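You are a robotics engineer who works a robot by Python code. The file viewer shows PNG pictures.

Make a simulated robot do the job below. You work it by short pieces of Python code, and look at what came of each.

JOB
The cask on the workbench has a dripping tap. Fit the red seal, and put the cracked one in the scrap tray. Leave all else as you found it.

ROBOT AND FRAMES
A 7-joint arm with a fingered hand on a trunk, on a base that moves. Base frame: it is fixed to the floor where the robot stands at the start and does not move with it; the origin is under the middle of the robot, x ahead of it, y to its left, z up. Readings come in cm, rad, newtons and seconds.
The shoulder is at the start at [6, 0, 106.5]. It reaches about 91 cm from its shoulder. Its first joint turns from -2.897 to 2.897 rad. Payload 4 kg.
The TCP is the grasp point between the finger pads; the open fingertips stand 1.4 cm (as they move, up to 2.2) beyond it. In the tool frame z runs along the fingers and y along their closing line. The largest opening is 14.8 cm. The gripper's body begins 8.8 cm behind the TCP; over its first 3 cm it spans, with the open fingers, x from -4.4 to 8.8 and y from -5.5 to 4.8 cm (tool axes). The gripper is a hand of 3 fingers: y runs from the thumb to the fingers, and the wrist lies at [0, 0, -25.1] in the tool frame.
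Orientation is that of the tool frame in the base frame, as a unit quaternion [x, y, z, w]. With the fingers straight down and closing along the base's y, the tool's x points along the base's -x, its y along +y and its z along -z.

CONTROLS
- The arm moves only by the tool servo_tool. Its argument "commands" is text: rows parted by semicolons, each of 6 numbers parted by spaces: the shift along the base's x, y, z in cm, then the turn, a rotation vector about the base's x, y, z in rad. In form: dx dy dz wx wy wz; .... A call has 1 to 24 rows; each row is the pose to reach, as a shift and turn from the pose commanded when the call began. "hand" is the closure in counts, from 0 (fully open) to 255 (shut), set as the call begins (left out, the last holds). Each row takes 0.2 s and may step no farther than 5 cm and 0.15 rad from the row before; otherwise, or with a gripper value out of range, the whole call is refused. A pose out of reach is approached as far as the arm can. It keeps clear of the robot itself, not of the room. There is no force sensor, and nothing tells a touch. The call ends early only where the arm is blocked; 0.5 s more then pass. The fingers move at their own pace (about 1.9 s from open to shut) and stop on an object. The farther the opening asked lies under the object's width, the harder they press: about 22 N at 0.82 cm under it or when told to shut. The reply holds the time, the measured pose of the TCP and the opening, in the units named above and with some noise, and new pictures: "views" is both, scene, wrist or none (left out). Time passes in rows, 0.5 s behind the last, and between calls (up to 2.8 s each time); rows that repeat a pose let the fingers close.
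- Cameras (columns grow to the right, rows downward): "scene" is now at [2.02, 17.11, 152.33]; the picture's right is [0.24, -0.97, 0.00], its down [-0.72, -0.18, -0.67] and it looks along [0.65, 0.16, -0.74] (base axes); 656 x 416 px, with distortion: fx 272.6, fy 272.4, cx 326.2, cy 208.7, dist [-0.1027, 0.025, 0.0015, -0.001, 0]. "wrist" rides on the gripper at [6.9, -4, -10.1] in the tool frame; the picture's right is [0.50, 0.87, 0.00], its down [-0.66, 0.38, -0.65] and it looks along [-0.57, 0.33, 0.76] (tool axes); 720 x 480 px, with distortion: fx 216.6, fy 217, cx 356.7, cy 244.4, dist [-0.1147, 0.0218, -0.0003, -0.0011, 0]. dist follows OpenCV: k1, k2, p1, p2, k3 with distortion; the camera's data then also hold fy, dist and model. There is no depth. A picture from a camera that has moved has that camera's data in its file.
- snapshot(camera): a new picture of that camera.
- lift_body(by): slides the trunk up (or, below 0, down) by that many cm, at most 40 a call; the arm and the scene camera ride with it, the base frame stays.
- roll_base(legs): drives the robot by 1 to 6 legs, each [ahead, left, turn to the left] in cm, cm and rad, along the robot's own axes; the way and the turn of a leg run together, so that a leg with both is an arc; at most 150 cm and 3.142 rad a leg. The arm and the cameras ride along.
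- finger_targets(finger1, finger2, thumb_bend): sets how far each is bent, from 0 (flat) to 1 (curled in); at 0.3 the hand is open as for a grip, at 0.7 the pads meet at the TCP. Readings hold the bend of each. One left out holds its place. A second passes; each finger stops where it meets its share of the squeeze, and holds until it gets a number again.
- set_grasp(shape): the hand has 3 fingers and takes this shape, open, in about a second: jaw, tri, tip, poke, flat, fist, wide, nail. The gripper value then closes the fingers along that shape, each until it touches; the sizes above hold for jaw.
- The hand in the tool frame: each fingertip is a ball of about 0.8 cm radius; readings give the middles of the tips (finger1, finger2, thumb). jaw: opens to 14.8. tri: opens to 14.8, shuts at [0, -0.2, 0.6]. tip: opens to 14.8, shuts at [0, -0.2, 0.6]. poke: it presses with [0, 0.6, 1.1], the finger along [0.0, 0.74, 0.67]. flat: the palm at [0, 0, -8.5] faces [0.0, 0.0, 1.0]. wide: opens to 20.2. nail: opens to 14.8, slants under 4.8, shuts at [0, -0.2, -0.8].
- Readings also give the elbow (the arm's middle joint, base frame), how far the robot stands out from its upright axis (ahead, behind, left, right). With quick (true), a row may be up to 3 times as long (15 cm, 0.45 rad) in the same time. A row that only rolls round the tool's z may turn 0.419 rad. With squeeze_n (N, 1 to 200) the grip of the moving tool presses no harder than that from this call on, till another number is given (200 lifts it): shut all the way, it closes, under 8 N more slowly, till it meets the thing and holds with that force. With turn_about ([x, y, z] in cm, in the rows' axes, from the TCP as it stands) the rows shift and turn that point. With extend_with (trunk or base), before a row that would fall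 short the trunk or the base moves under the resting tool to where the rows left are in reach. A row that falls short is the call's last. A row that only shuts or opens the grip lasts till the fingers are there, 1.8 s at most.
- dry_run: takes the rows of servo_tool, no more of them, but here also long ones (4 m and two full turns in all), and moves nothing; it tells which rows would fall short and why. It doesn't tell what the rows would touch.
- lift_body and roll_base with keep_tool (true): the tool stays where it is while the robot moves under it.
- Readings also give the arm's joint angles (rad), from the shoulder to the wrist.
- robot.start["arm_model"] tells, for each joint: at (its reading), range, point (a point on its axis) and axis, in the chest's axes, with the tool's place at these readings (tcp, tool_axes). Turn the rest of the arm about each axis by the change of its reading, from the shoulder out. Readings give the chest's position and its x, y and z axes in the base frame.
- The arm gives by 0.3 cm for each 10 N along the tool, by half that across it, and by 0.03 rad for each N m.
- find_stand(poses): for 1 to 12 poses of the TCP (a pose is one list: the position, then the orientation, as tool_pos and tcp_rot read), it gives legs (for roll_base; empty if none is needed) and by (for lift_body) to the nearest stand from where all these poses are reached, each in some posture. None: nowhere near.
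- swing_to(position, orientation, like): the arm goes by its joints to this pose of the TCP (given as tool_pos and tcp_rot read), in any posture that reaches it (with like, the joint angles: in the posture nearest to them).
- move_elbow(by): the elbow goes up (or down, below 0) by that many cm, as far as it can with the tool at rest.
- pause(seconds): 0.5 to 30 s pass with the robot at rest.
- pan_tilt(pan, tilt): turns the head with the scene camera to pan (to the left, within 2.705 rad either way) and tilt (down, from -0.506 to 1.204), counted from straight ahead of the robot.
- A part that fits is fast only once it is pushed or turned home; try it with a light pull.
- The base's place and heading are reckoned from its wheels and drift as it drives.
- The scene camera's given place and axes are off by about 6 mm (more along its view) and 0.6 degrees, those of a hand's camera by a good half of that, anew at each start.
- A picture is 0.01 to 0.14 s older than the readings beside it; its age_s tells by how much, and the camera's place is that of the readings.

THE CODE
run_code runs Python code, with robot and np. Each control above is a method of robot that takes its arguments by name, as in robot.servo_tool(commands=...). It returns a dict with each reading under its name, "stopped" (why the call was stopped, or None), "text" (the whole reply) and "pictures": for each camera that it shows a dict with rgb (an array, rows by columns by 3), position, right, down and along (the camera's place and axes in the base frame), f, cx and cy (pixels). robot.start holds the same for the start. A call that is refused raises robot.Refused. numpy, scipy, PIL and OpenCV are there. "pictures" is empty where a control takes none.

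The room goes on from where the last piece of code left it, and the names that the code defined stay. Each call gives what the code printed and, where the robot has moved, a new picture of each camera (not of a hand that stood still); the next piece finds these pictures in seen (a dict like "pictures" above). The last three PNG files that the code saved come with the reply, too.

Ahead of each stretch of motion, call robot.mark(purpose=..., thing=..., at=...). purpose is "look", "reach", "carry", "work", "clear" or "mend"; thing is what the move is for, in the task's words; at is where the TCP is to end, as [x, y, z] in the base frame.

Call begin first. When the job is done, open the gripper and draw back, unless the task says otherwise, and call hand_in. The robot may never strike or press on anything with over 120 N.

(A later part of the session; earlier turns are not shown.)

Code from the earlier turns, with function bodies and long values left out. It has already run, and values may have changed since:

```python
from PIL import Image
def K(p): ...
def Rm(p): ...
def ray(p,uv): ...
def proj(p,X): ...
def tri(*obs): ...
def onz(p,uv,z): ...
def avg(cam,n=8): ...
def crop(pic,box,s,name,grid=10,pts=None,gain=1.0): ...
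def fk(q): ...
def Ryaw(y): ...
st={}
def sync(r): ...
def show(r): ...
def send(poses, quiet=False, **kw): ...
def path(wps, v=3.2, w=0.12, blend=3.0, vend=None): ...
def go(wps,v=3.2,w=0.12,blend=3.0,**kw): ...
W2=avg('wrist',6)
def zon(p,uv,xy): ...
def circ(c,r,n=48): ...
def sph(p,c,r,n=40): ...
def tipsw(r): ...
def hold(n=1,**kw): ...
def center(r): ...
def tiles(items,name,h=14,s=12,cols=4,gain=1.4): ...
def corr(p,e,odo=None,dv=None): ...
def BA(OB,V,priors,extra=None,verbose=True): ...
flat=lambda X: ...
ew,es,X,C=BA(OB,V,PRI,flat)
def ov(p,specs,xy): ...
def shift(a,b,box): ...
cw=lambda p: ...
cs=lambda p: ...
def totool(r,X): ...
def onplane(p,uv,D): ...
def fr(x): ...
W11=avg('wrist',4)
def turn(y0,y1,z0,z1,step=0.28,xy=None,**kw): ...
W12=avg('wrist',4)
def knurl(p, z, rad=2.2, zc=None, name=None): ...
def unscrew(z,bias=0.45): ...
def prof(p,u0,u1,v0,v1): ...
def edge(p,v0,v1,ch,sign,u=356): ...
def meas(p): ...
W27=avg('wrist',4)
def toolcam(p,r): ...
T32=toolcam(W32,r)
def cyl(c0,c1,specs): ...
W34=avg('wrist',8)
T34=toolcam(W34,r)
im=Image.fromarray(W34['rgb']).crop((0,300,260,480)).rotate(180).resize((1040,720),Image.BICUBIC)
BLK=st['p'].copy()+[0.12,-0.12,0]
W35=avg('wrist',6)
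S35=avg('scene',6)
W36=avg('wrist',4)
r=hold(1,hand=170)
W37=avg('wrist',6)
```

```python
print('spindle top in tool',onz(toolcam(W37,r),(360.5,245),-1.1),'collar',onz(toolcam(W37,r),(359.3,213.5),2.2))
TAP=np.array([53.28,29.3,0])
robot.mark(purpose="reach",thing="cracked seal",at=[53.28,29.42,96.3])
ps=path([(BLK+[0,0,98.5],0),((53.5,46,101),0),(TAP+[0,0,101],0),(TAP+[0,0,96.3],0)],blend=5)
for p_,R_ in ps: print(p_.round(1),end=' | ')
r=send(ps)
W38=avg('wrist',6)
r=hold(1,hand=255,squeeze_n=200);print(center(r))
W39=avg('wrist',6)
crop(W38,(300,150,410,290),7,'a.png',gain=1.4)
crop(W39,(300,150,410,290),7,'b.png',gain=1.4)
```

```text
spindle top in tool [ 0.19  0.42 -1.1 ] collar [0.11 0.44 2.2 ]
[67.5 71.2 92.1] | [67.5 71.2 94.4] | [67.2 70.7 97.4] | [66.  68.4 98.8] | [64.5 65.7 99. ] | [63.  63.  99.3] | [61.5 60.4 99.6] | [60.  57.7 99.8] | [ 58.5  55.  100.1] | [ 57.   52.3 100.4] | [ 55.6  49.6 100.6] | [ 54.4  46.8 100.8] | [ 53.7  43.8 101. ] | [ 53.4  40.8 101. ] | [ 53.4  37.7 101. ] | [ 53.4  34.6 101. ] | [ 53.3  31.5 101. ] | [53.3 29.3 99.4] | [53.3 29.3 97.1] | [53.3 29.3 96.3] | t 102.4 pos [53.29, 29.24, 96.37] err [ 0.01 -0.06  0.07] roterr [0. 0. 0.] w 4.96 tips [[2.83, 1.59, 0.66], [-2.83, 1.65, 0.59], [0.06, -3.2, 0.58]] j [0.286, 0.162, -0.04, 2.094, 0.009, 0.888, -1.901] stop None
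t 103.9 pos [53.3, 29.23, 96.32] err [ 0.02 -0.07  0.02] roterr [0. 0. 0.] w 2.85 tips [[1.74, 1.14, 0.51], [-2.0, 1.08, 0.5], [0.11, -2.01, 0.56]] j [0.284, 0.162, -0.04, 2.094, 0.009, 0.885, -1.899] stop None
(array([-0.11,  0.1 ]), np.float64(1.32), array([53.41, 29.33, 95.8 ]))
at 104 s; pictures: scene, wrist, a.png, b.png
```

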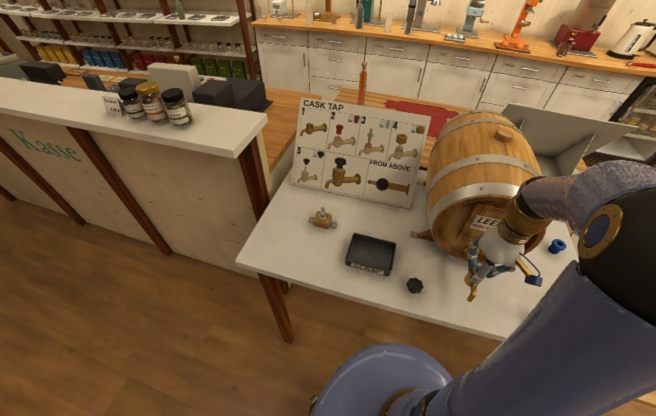

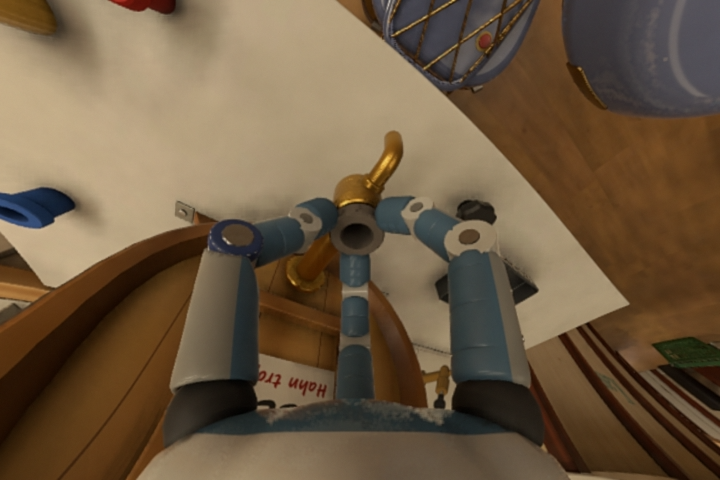

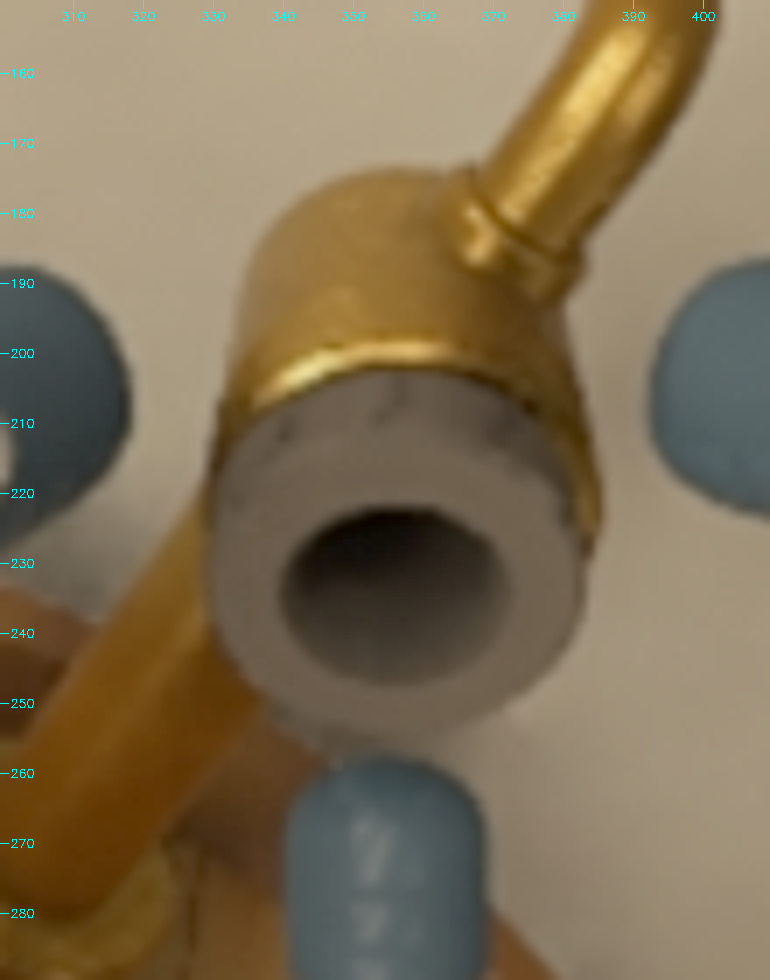

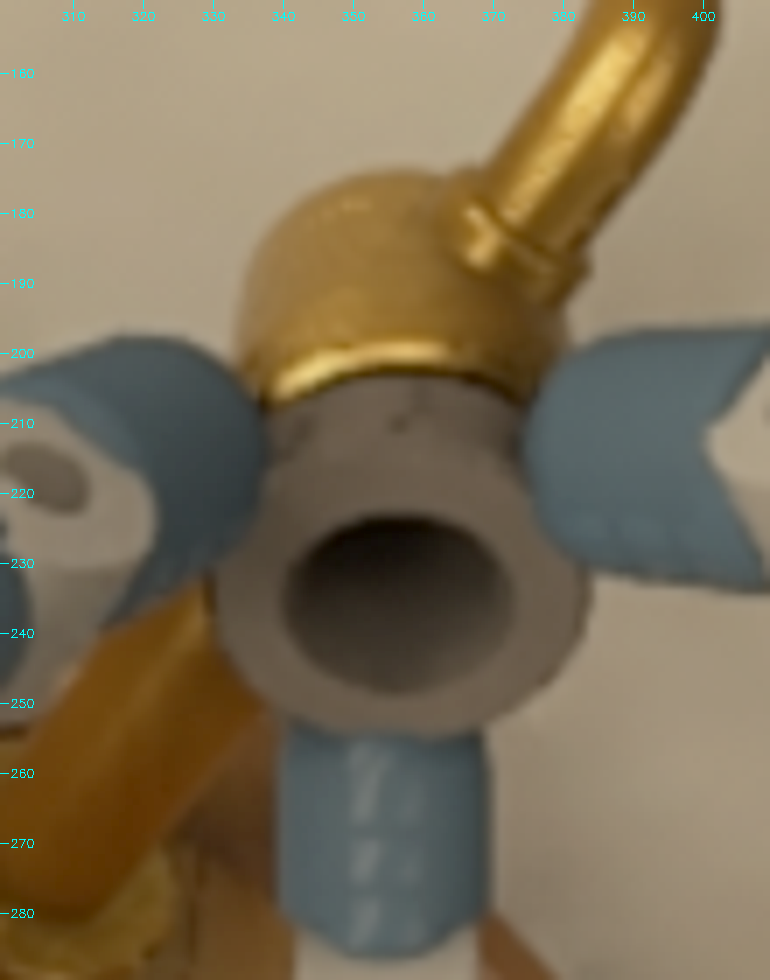

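```python
robot.mark(purpose="work",thing="cracked seal",at=[53.28,29.35,101.5])
r=send([(TAP+[0,0,z],Ryaw(0)) for z in (96.55,97.1,98.0,99.2,100.5,101.3,101.5)])
print(center(r))
W40=avg('wrist',6);S40=avg('scene',6)
print(shift(W39,W40,(338,215,376,252)))
crop(W40,(300,130,410,280),7,'a.png',gain=1.4)
crop(S40,(455,235,520,305),14,'b.png',gain=1.4)
```

```text
t 105.6 pos [53.33, 29.51, 101.61] err [0.05 0.21 0.11] roterr [0. 0. 0.] w 2.85 tips [[1.74, 1.14, 0.51], [-2.0, 1.08, 0.5], [0.11, -2.01, 0.56]] j [0.281, 0.086, -0.038, 2.009, 0.003, 1.049, -1.89] stop None
(array([-0.11,  0.1 ]), np.float64(1.32), array([ 53.44,  29.61, 101.09]))
(array([0., 0.]), 0.996)
at 106 s; pictures: scene, wrist, a.png, b.png
```

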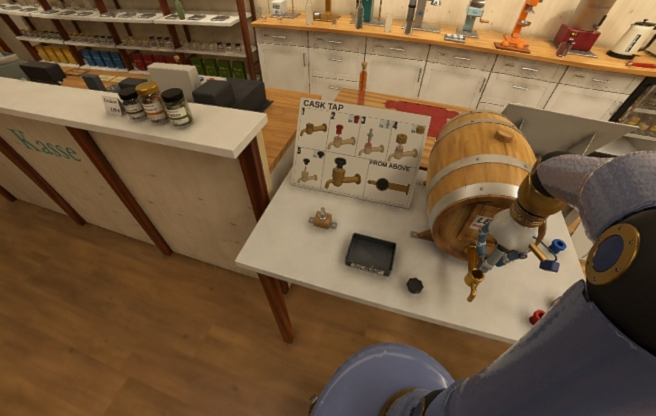

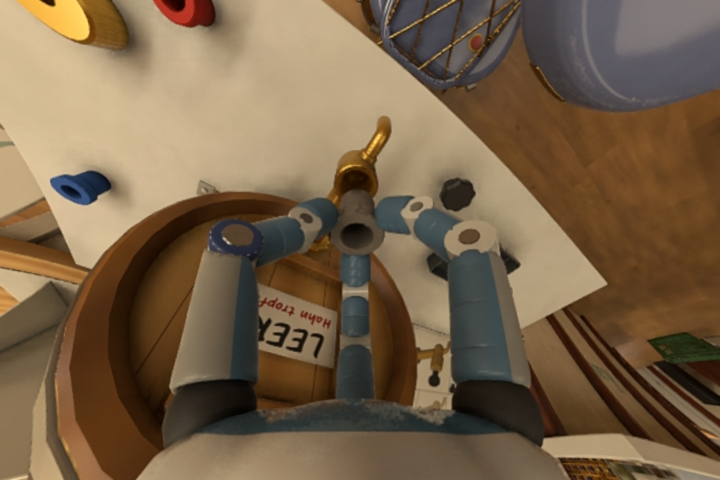

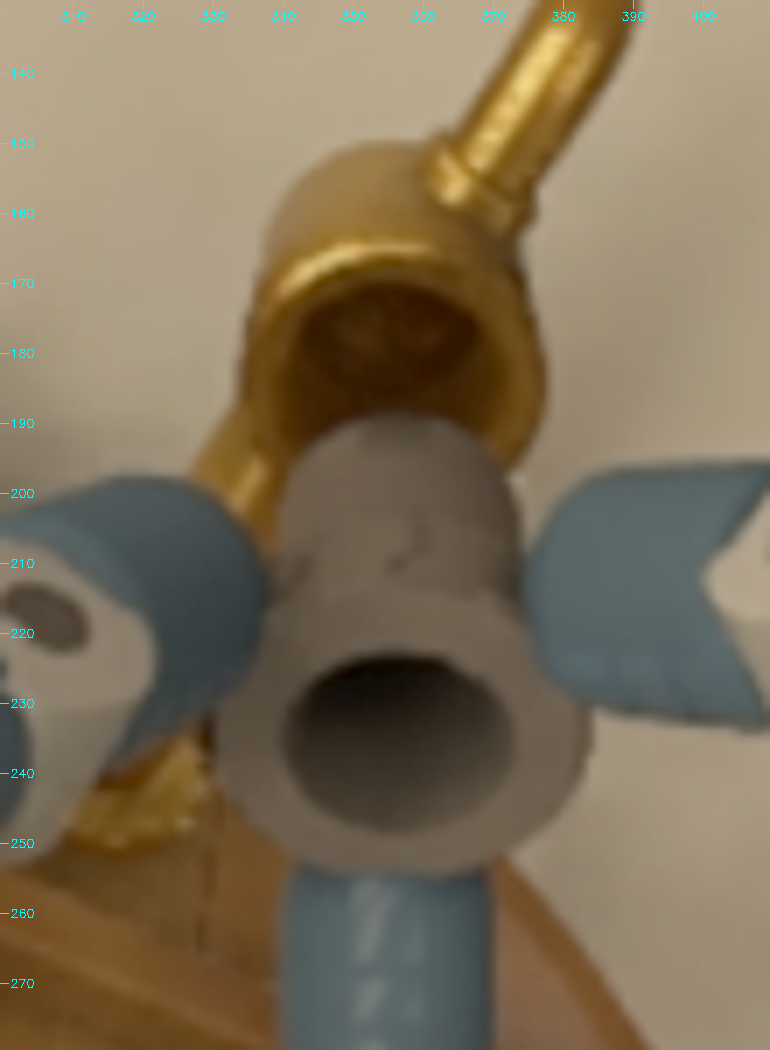

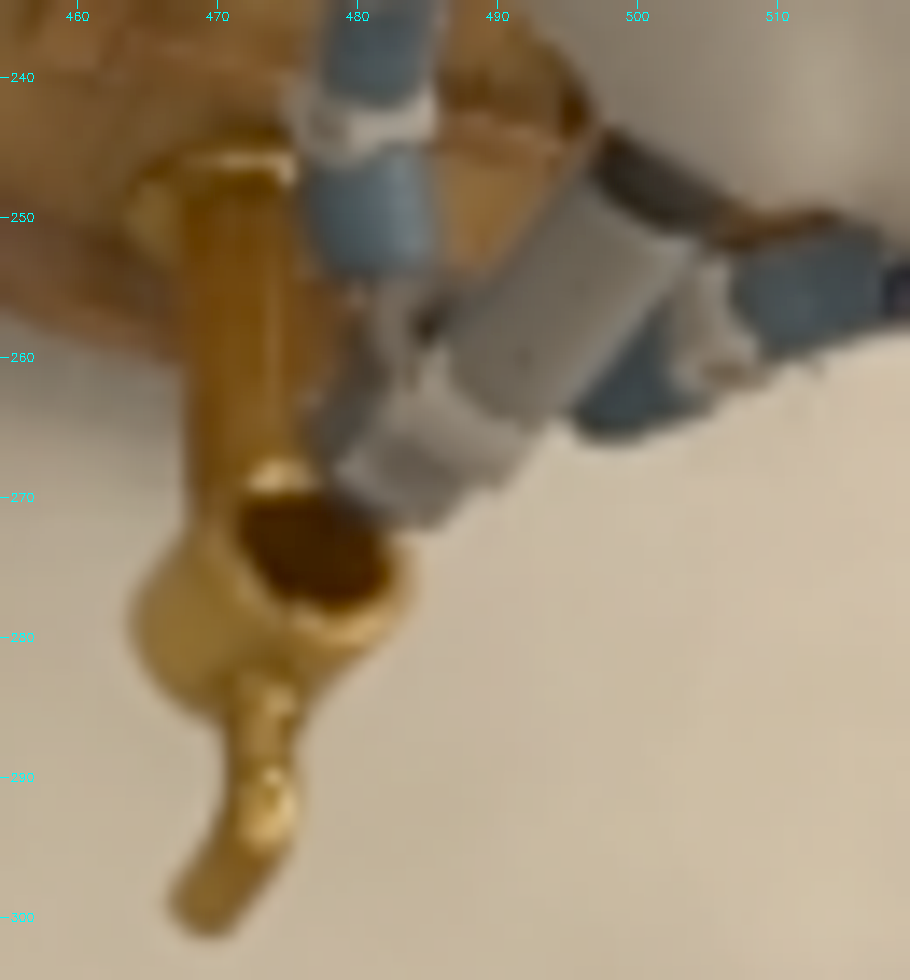

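```python
robot.mark(purpose="carry",thing="cracked seal",at=[58.3,55.3,89.8])
ps=path([((53.6,42,101.3),0),((58.3,55.2,97),0),((58.3,55.2,90.6),0)],blend=5)
ps=ps[:-1]+[(np.array([58.3,55.2,z]),Ryaw(0)) for z in (90.4,89.9,89.7)]
for p_,R_ in ps: print(p_.round(1),end=' | ')
r=send(ps)
W41=avg('wrist',4);print(shift(W40,W41,(338,215,376,252)))
crop(W41,(270,130,440,300),6,'a.png',gain=1.6)
```

```text
[ 53.3  30.1 101.5] | [ 53.4  32.3 101.5] | [ 53.4  35.3 101.4] | [ 53.5  38.3 101.3] | [ 53.9  41.2 101. ] | [ 54.5  44.1 100.5] | [55.3 46.8 99.7] | [56.3 49.5 98.8] | [57.2 52.2 98. ] | [58.1 54.6 96.4] | [58.3 55.2 93.6] | [58.3 55.2 91.3] | [58.3 55.2 90.4] | [58.3 55.2 89.9] | [58.3 55.2 89.7] | t 108.9 pos [58.22, 55.22, 89.7] err [-0.08  0.02  0.  ] roterr [0. 0. 0.] w 2.86 tips [[1.92, 0.96, 0.49], [-1.88, 1.08, 0.47], [0.11, -2.01, 0.56]] j [-0.166, 0.431, 0.222, 1.955, -0.131, 0.771, -1.107] stop None
(array([ 0.75, -0.25]), 0.964)
at 109 s; pictures: scene, wrist, a.png
```

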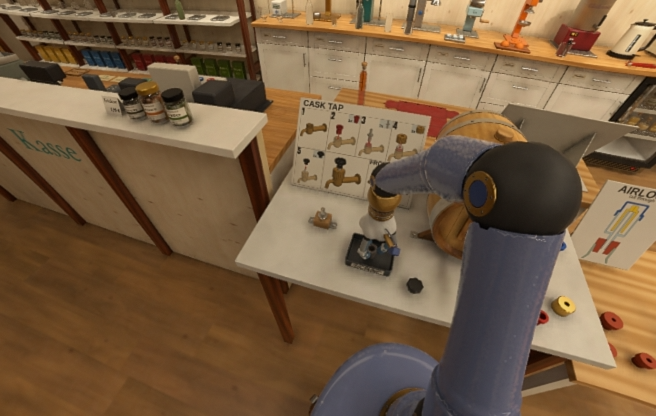

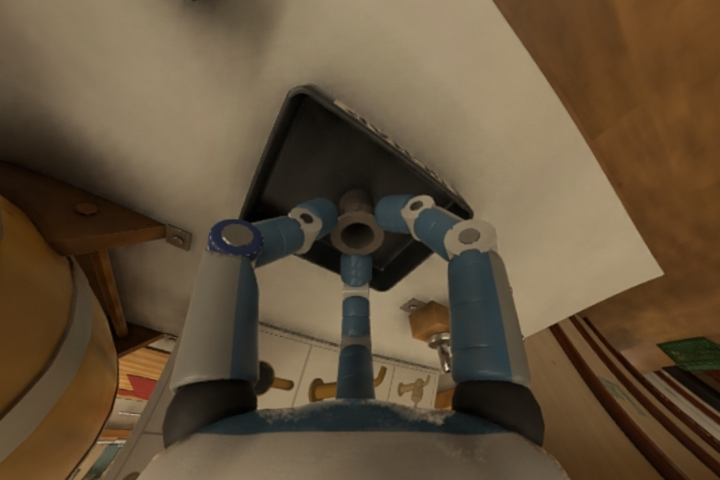

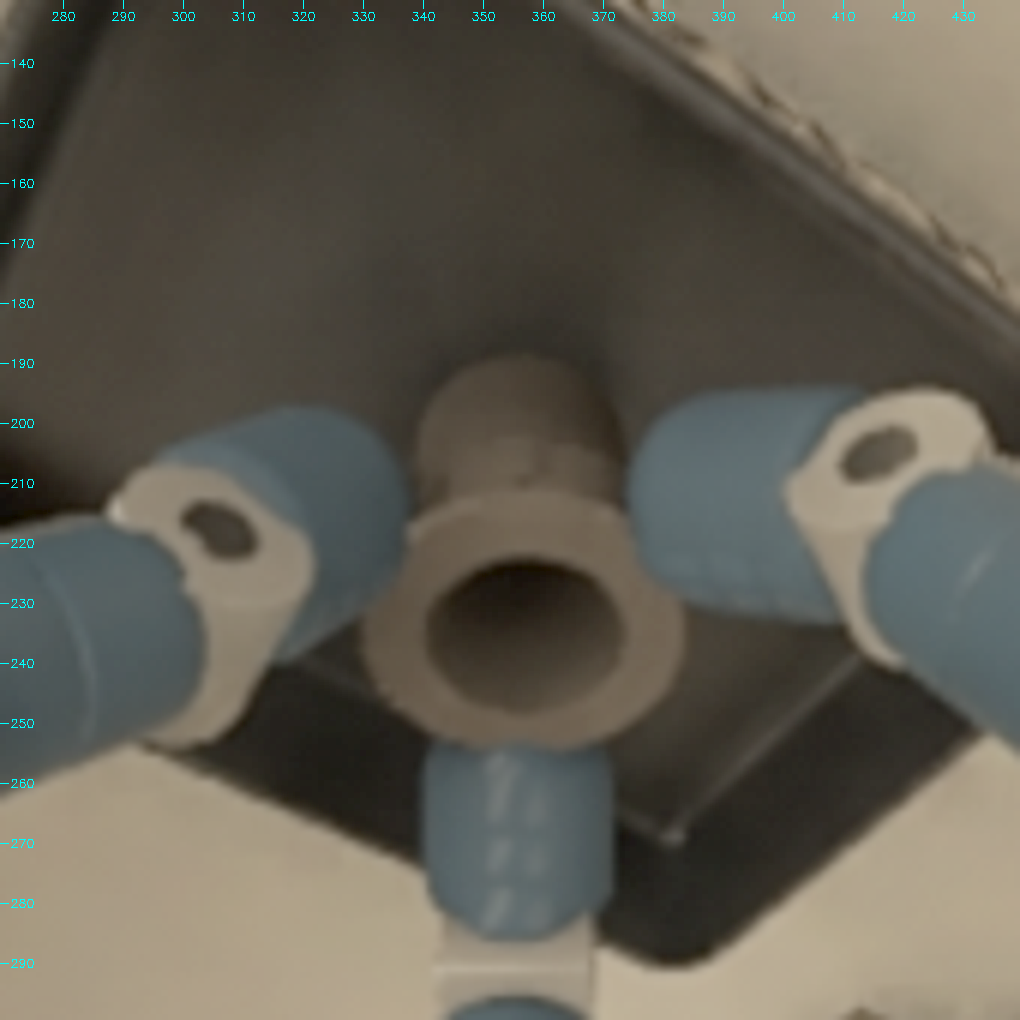

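```python
robot.mark(purpose="clear",thing="cracked seal",at=[58.3,55.3,89.7])
r=hold(1,hand=160)
W42=avg('wrist',4);print(shift(W41,W42,(338,215,376,252)))
crop(W42,(270,130,440,300),5,'a.png',gain=1.6)
tiles([('W11',W11,(394.5,303.7)),('W12',W12,(302,301.2)),('W2',W2,(210.3,13.8)),('W27',W27,(525,241))],'b.png',h=26,s=6,cols=4)
print(tri((cw(W11),(394.5,303.7)),(cw(W12),(302,301.2)),(cw(W2),(210.3,13.8)),(C['W0'],(357.5,206.2)),(C['S1'],(541.6,315.8))))
crop(W27,(465,185,565,275),9,'c.png',pts=ov(cw(W27),[(89.2,1.5),(89.2,.9),(88.2,1.5),(85.5,1.15)],(48.85,11.3)))
```

```text
t 110.3 pos [58.23, 55.23, 89.72] err [-0.07  0.03  0.02] roterr [0. 0. 0.] w 5.58 tips [[3.02, 1.78, 0.59], [-2.98, 1.71, 0.61], [-0.01, -3.57, 0.54]] j [-0.166, 0.431, 0.222, 1.955, -0.131, 0.771, -1.107] stop None
(array([ 1.75, -3.25]), 0.978)
(array([48.75, 11.27, 89.21]), [0.08, 0.07, 0.09, 0.01, 0.09])
at 110 s; pictures: scene, wrist, a.png, b.png, c.png
```

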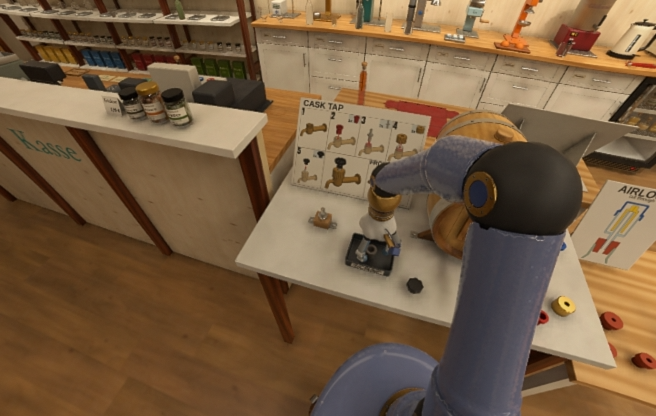

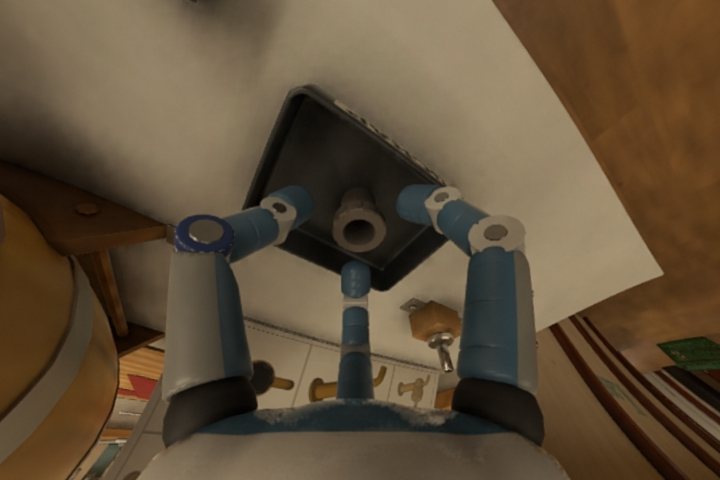

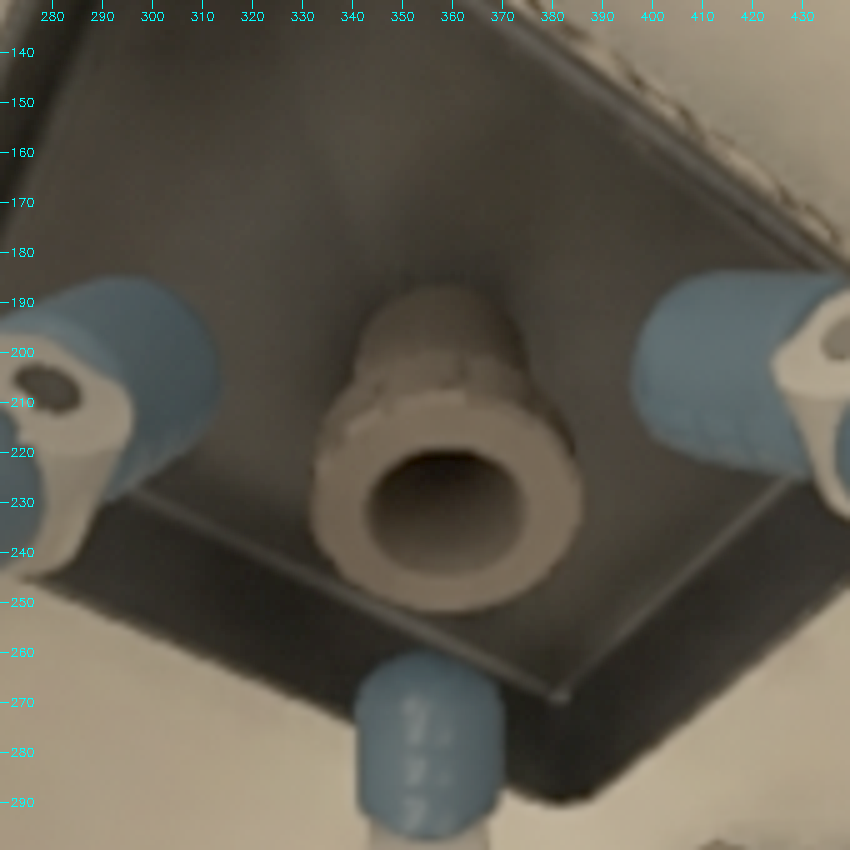

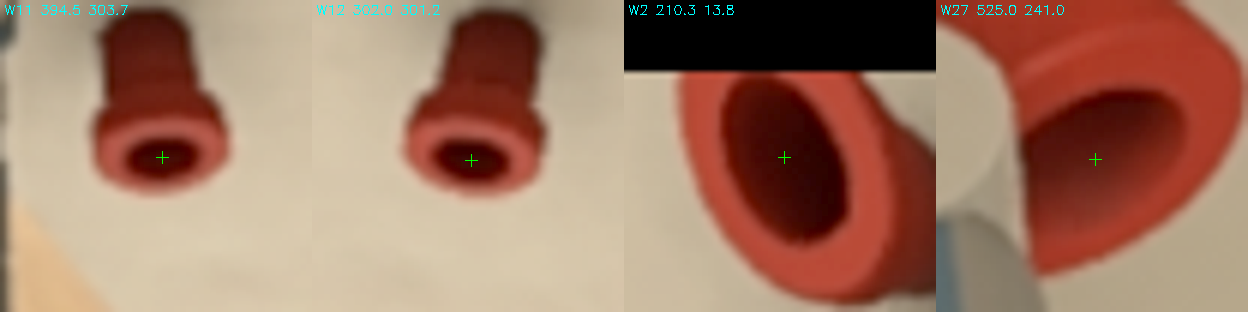

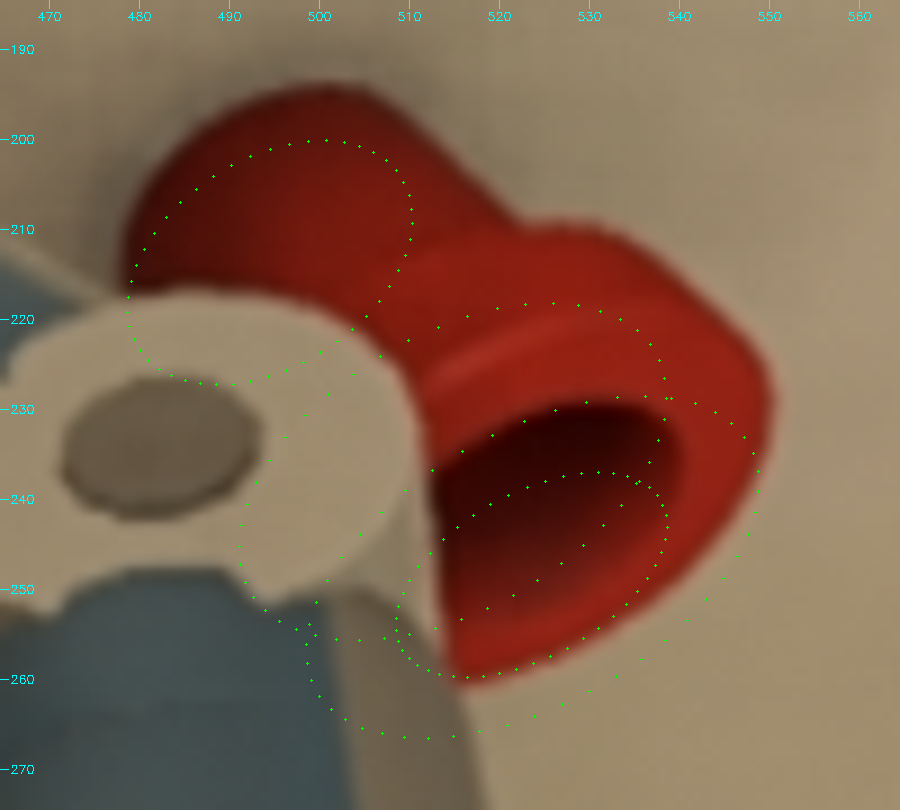

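```python
Xs=tri((cw(W11),(394.5,303.7)),(cw(W12),(302,301.2)),(cw(W2),(210.3,13.8)),(cw(W27),(525.3,240.8)));print(Xs)
print([onz(cw(W27),(525.3,240.8),z) for z in (88.8,89,89.2)])
robot.mark(purpose="reach",thing="red seal",at=[48.65,11.2,89.1])
ps=path([((58.3,55.2,96),0),((51,42,101),0),((49,20,101),0),((48.65,11.1,96),0),((48.65,11.1,92.5),0)],blend=5)
for p_,R_ in ps: print(p_.round(1),end=' | ')
r=send(ps)
W43=avg('wrist',6)
crop(W43,(300,150,410,280),7,'a.png',gain=1.4)
```

```text
(array([48.64, 11.06, 89.01]), [0.1, 0.05, 0.08, 0.18])
[array([48.49, 11.35, 88.8 ]), array([48.45, 11.07, 89.  ]), array([48.42, 10.8 , 89.2 ])]
[58.3 55.2 90.5] | [58.3 55.2 92.9] | [57.9 54.4 95.8] | [56.5 52.  97.2] | [55.1 49.4 98.2] | [53.6 46.8 99.2] | [ 52.3  44.1 100.1] | [ 51.3  41.2 100.7] | [ 50.7  38.1 101. ] | [ 50.4  35.  101. ] | [ 50.1  31.9 101. ] | [ 49.8  28.7 101. ] | [ 49.5  25.6 101. ] | [ 49.2  22.5 100.9] | [ 49.   19.4 100.2] | [48.9 16.5 99. ] | [48.8 13.8 97.5] | [48.7 11.3 95.6] | [48.6 11.1 93.3] | [48.6 11.1 92.5] | t 114.8 pos [48.71, 11.35, 92.5] err [0.06 0.25 0.  ] roterr [0. 0. 0.] w 5.58 tips [[3.12, 1.77, 0.66], [-3.16, 1.76, 0.58], [-0.01, -3.57, 0.54]] j [0.579, 0.375, -0.237, 1.937, 0.115, 0.843, -2.447] stop None
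at 115 s; pictures: scene, wrist, a.png
```

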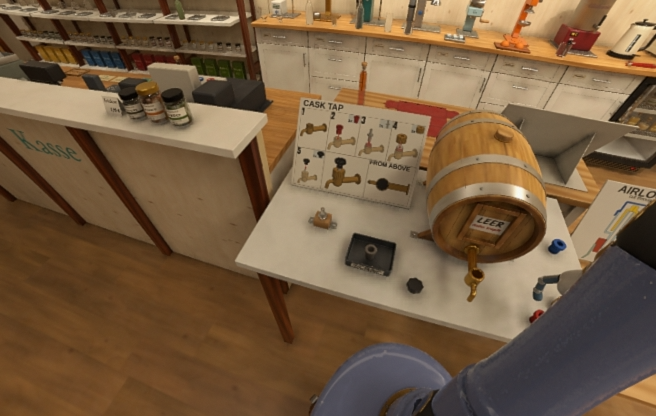

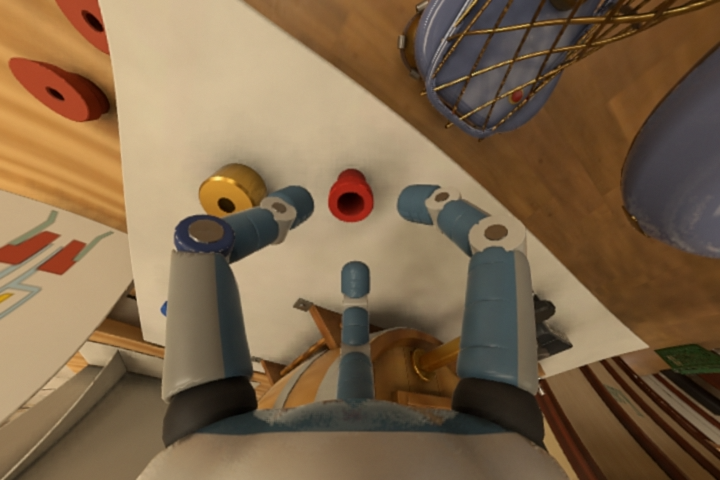

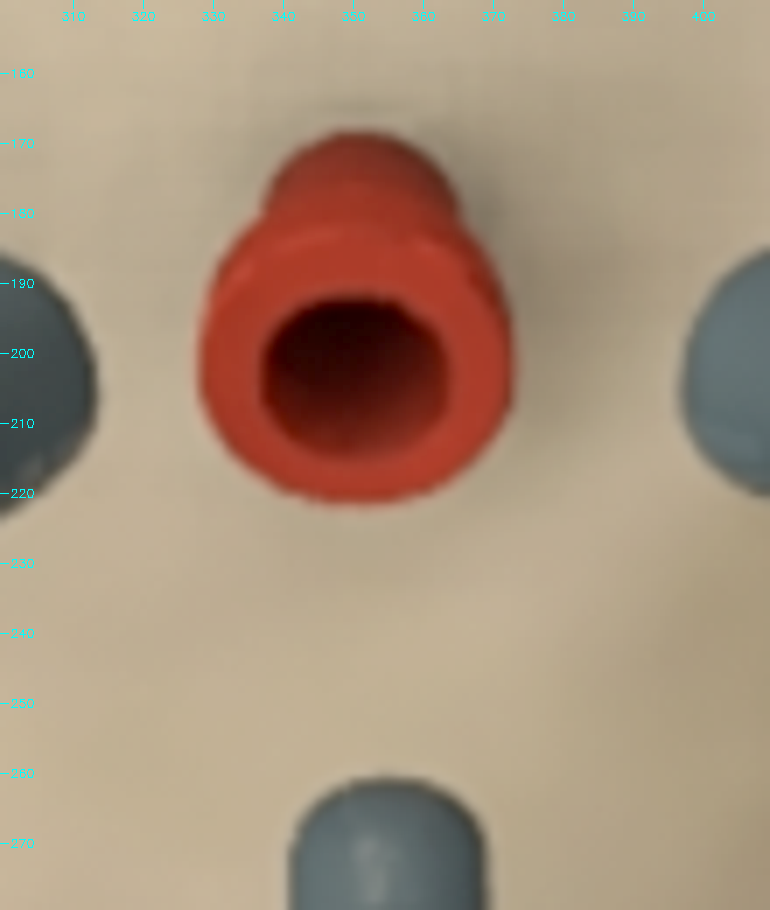

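```python
T43=toolcam(W43,r)
def fitc(T,uvs,z):
    P=np.array([onz(T,uv,z)[:2] for uv in uvs]);s=np.linalg.lstsq(np.c_[2*P,np.ones(len(P))],(P**2).sum(1),rcond=None)[0];return s[:2].round(2),round(np.sqrt(s[2]+s[:2]@s[:2]),3)
old=[(339.3,234.7),(372.3,234.7),(355.8,222),(355.8,247.6)];new=[(336.6,203),(364,203.3),(350.3,191.5),(350.3,215.2)]
oldo=[(329.2,233),(383.2,233),(356,254.8)];newo=[(327.8,202),(373,202),(350.4,221.7)]
for z in (0,0.1,0.2): print('old',z,fitc(T43,old,z),fitc(T43,oldo,z))
for z in (3.2,3.4,3.6,3.8): print('new',z,fitc(T43,new,z),fitc(T43,newo,z))
print(tri((cw(W43),(350.3,203.0)),(cw(W27),(525.3,240.8)),(cw(W11),(394.5,303.7)),(cw(W2),(210.3,13.8))))
```

```text
old 0 (array([0.13, 0.02]), np.float64(0.961)) (array([0.15, 0.04]), np.float64(1.581))
old 0.1 (array([0.06, 0.06]), np.float64(0.969)) (array([0.09, 0.08]), np.float64(1.594))
old 0.2 (array([-0.01,  0.1 ]), np.float64(0.981)) (array([0.02, 0.11]), np.float64(1.61))
new 3.2 (array([ 0.16, -0.43]), np.float64(0.943)) (array([ 0.2 , -0.44]), np.float64(1.559))
new 3.4 (array([ 0.06, -0.37]), np.float64(0.96)) (array([ 0.1 , -0.39]), np.float64(1.582))
new 3.6 (array([-0.05, -0.32]), np.float64(0.975)) (array([ 0.  , -0.34]), np.float64(1.604))
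new 3.8 (array([-0.15, -0.27]), np.float64(0.988)) (array([-0.1 , -0.29]), np.float64(1.633))
(array([48.64, 11.03, 88.98]), [0.06, 0.19, 0.09, 0.08])
at 115 s; pictures: none, as the robot has not moved
```

```python
robot.mark(purpose="reach",thing="red seal",at=[48.7,10.95,89.05])
r=go([((48.65,10.75,89.05),0)],v=2,hand=175)
r=hold(1,hand=255);print(center(r))
W44=avg('wrist',6)
crop(W44,(300,150,410,290),7,'a.png',gain=1.4)
```

```text
t 115.8 pos [48.58, 10.9, 89.02] err [-0.07  0.15 -0.03] roterr [ 0.002  0.002 -0.002] w 4.7 tips [[2.65, 1.5, 0.62], [-2.7, 1.51, 0.56], [0.01, -3.15, 0.56]] j [0.604, 0.447, -0.222, 1.957, 0.138, 0.756, -2.473] stop None
t 117.1 pos [48.57, 10.91, 89.04] err [-0.08  0.16 -0.01] roterr [0.    0.002 0.   ] w 2.96 tips [[1.7, 0.97, 0.46], [-2.07, 1.13, 0.52], [-0.05, -2.2, 0.43]] j [0.604, 0.445, -0.222, 1.957, 0.138, 0.754, -2.473] stop None
(array([-0.23, -0.03]), np.float64(1.38), array([48.8 , 10.88, 88.57]))
at 117 s; pictures: scene, wrist, a.png
```

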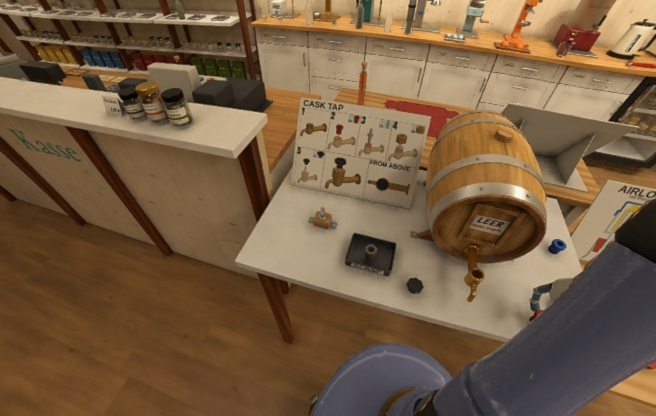

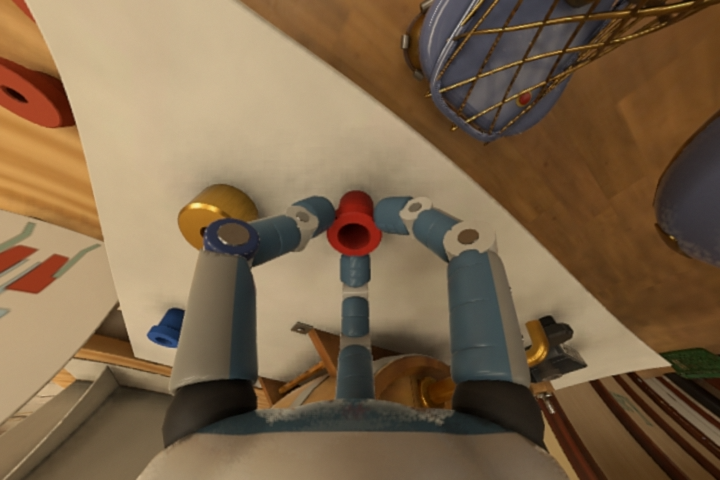

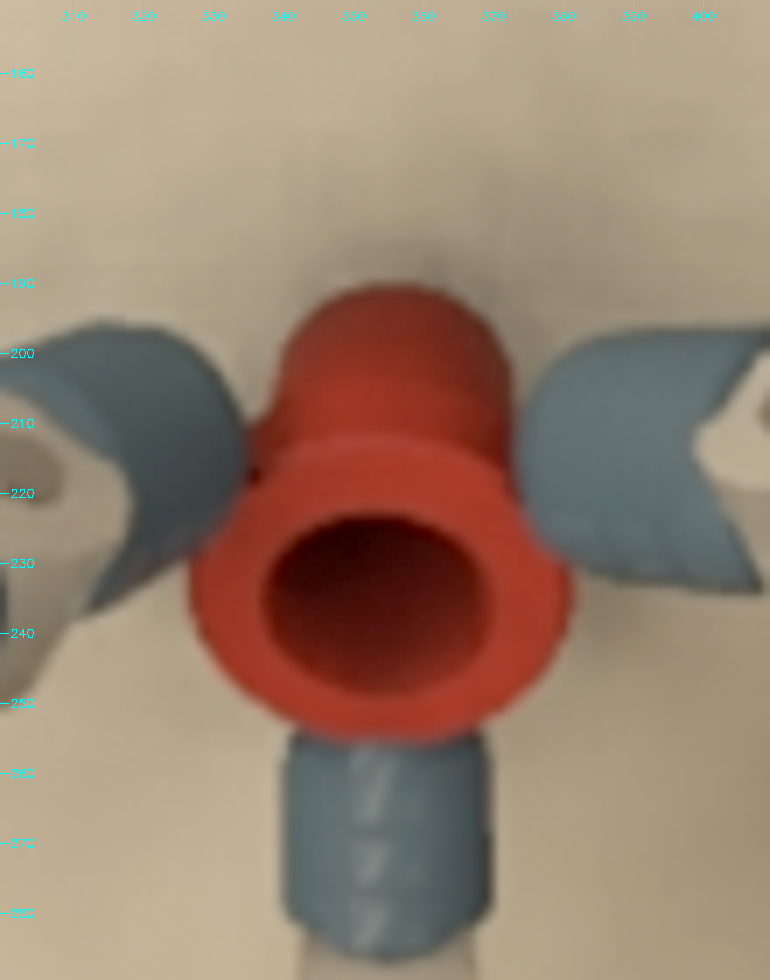

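```python
robot.mark(purpose="carry",thing="red seal",at=[53.28,29.4,96.3])
ps=path([((48.7,11,96),0),((51.3,21,101.5),0),(TAP+[0,0.1,101.5],0),(TAP+[0,0.1,100.3],0)],blend=4)
for p_,R_ in ps: print(p_.round(1),end=' | ')
r=send(ps);print(center(r))
W45=avg('wrist',6)
print(shift(W44,W45,(335,215,373,252)))
crop(W45,(315,145,400,265),9,'a.png',gain=1.4)
```

```text
[48.7 10.8 89.8] | [48.7 10.9 92.1] | [48.8 11.4 95.1] | [49.3 13.4 97.3] | [50.  16.  98.8] | [ 50.7  18.6 100.2] | [ 51.4  21.5 101.1] | [ 52.1  24.4 101.5] | [ 52.8  27.4 101.5] | [ 53.3  29.4 101.1] | [ 53.3  29.4 100.3] | t 119.8 pos [53.34, 29.43, 100.43] err [0.06 0.03 0.13] roterr [0.    0.002 0.   ] w 3.03 tips [[1.7, 0.97, 0.46], [-1.92, 1.12, 0.55], [-0.01, -2.12, 0.4]] j [0.257, 0.101, -0.065, 2.03, 0.007, 1.012, -1.892] stop None
(array([-0.15, -0.02]), np.float64(1.3), array([53.49, 29.41, 99.96]))
(array([0.  , 0.25]), 0.957)
at 120 s; pictures: scene, wrist, a.png
```

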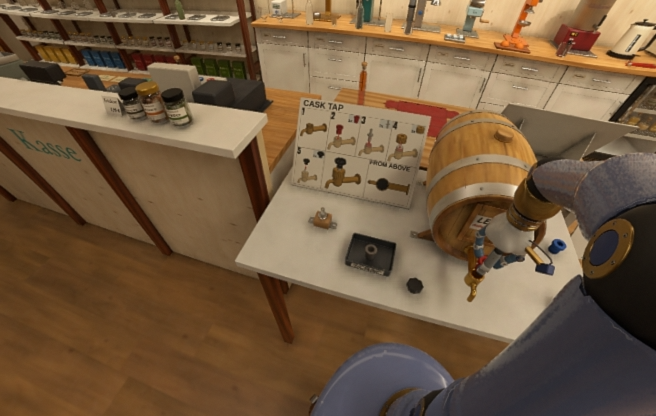

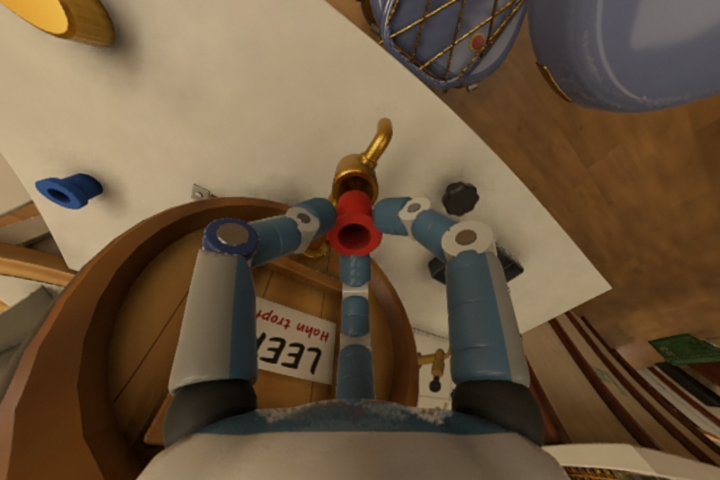

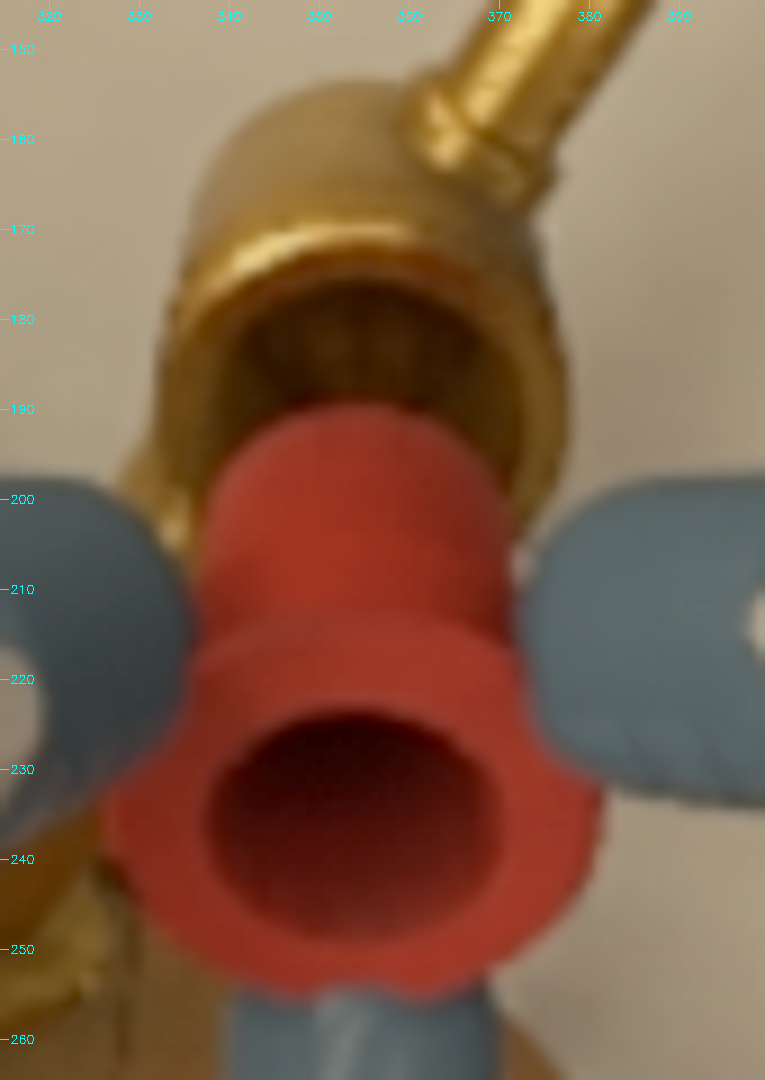

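```python
T45=toolcam(W45,r)
bore=fitc(T45,[(337.8,191),(372.5,191),(355,175.3)],5.12);print('bore',bore)
print('bore W40',fitc(T45,[(339,185),(372,185),(355.5,169.6)],6.32))
def endc(T,uv,z,rad):
    e=onz(T,uv,z);v=T['position'][:2]-e[:2];v/=np.linalg.norm(v);return (e[:2]-v*rad).round(2)
print('seal end',endc(T45,(354.8,189.2),3.75,1.15),'old',endc(T45,(356.7,188.3),3.8,1.15),'top',onz(T45,(353.7,236.2),0.05))
```

```text
bore (array([ 0.21, -0.06]), np.float64(1.321))
bore W40 (array([ 0.18, -0.01]), np.float64(1.334))
seal end [-0.02  0.04] old [0.09 0.15] top [-0.07  0.01  0.05]
at 120 s; pictures: none, as the robot has not moved
```

```python
robot.mark(purpose="work",thing="red seal",at=[53.2,29.4,96.2])
SX=TAP+[-0.15,0.07,0]
r=send([(SX+[0,0,z],Ryaw(0)) for z in (99.9,99.3,98.7,98.1,97.5)])
W46=avg('wrist',4);sh=shift(W45,W46,(335,215,373,252));print(sh)
if abs(sh[0][1])<2.5 and r['tool_pos'][2]<97.8:
    r=send([(SX+[0,0,z],Ryaw(0)) for z in (97.0,96.5,96.2,96.0)])
print(center(r))
W47=avg('wrist',6);print(shift(W45,W47,(335,215,373,252)))
crop(W47,(300,150,410,290),7,'a.png',gain=1.4)
```

```text
t 121.2 pos [53.06, 29.48, 97.46] err [-0.07  0.11 -0.04] roterr [0.    0.002 0.   ] w 3.04 tips [[1.7, 0.97, 0.46], [-1.92, 1.12, 0.55], [-0.01, -2.12, 0.4]] j [0.258, 0.136, -0.065, 2.082, 0.01, 0.923, -1.897] stop None
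(array([0.5, 0. ]), 0.995)
t 122.2 pos [53.12, 29.48, 96.06] err [-0.01  0.11  0.06] roterr [0.    0.002 0.   ] w 3.03 tips [[1.7, 0.97, 0.46], [-1.92, 1.12, 0.55], [-0.01, -2.12, 0.4]] j [0.26, 0.161, -0.063, 2.103, 0.014, 0.878, -1.899] stop None
(array([-0.15, -0.02]), np.float64(1.3), array([53.27, 29.46, 95.59]))
(array([0.25, 0.  ]), 0.995)
at 122 s; pictures: scene, wrist, a.png
```

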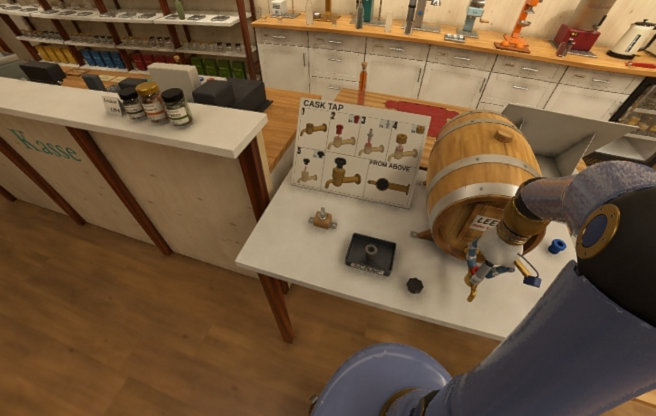

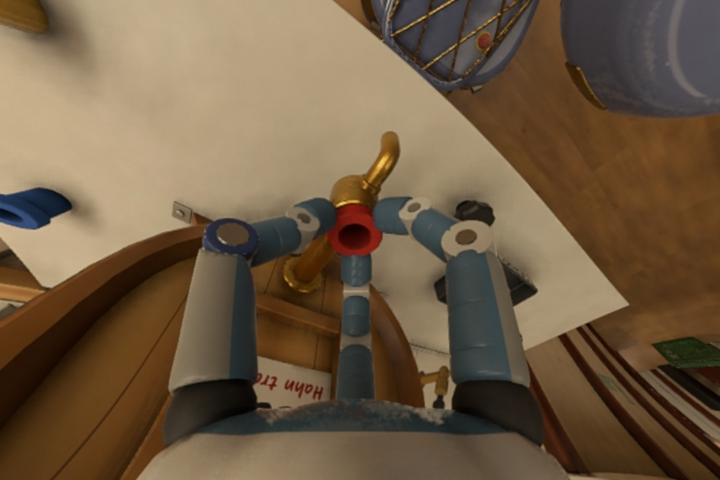

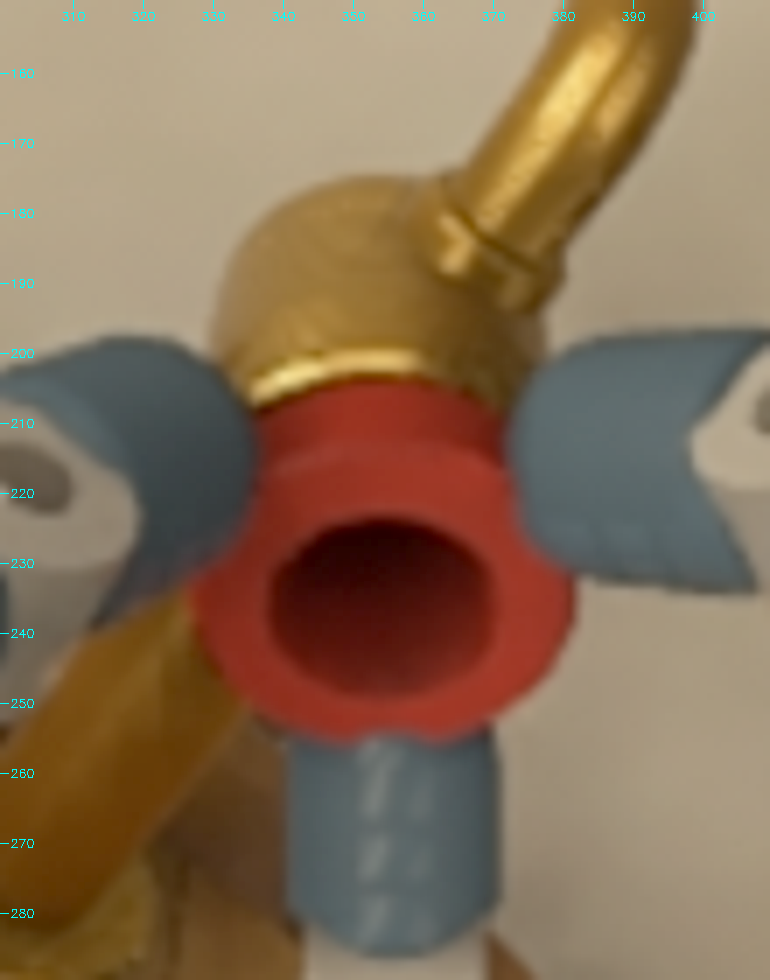

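```python
robot.mark(purpose="clear",thing="red seal",at=[53.15,29.45,96.1])
r=hold(1,hand=170)
W48=avg('wrist',6)
Image.fromarray(np.hstack([np.array(Image.fromarray(p['rgb']).crop((320,165,395,265)).resize((600,800),Image.BICUBIC)) for p in (W38,W48)])).save('a.png')
print(shift(W38,W48,(335,168,400,200)),shift(W47,W48,(335,215,373,252)))
for p,u in((W38,356),(W48,354)): print(edge(p,168,180,[0,0,1],-1,u),edge(p,197,207,[0,1,0],-1,u),edge(p,217,228,[1,0,0],-1,u))
```

```text
t 123.4 pos [53.13, 29.43, 96.02] err [0.   0.06 0.02] roterr [0.    0.002 0.   ] w 4.9 tips [[2.81, 1.58, 0.63], [-2.79, 1.58, 0.62], [-0.02, -3.17, 0.57]] j [0.258, 0.162, -0.063, 2.105, 0.014, 0.876, -1.899] stop None
(array([-3.5,  2. ]), 0.979) (array([-0.25,  1.25]), 0.967)
173.44 200.94 221.8
175.41 203.63 224.5
at 123 s; pictures: scene, wrist, a.png
```

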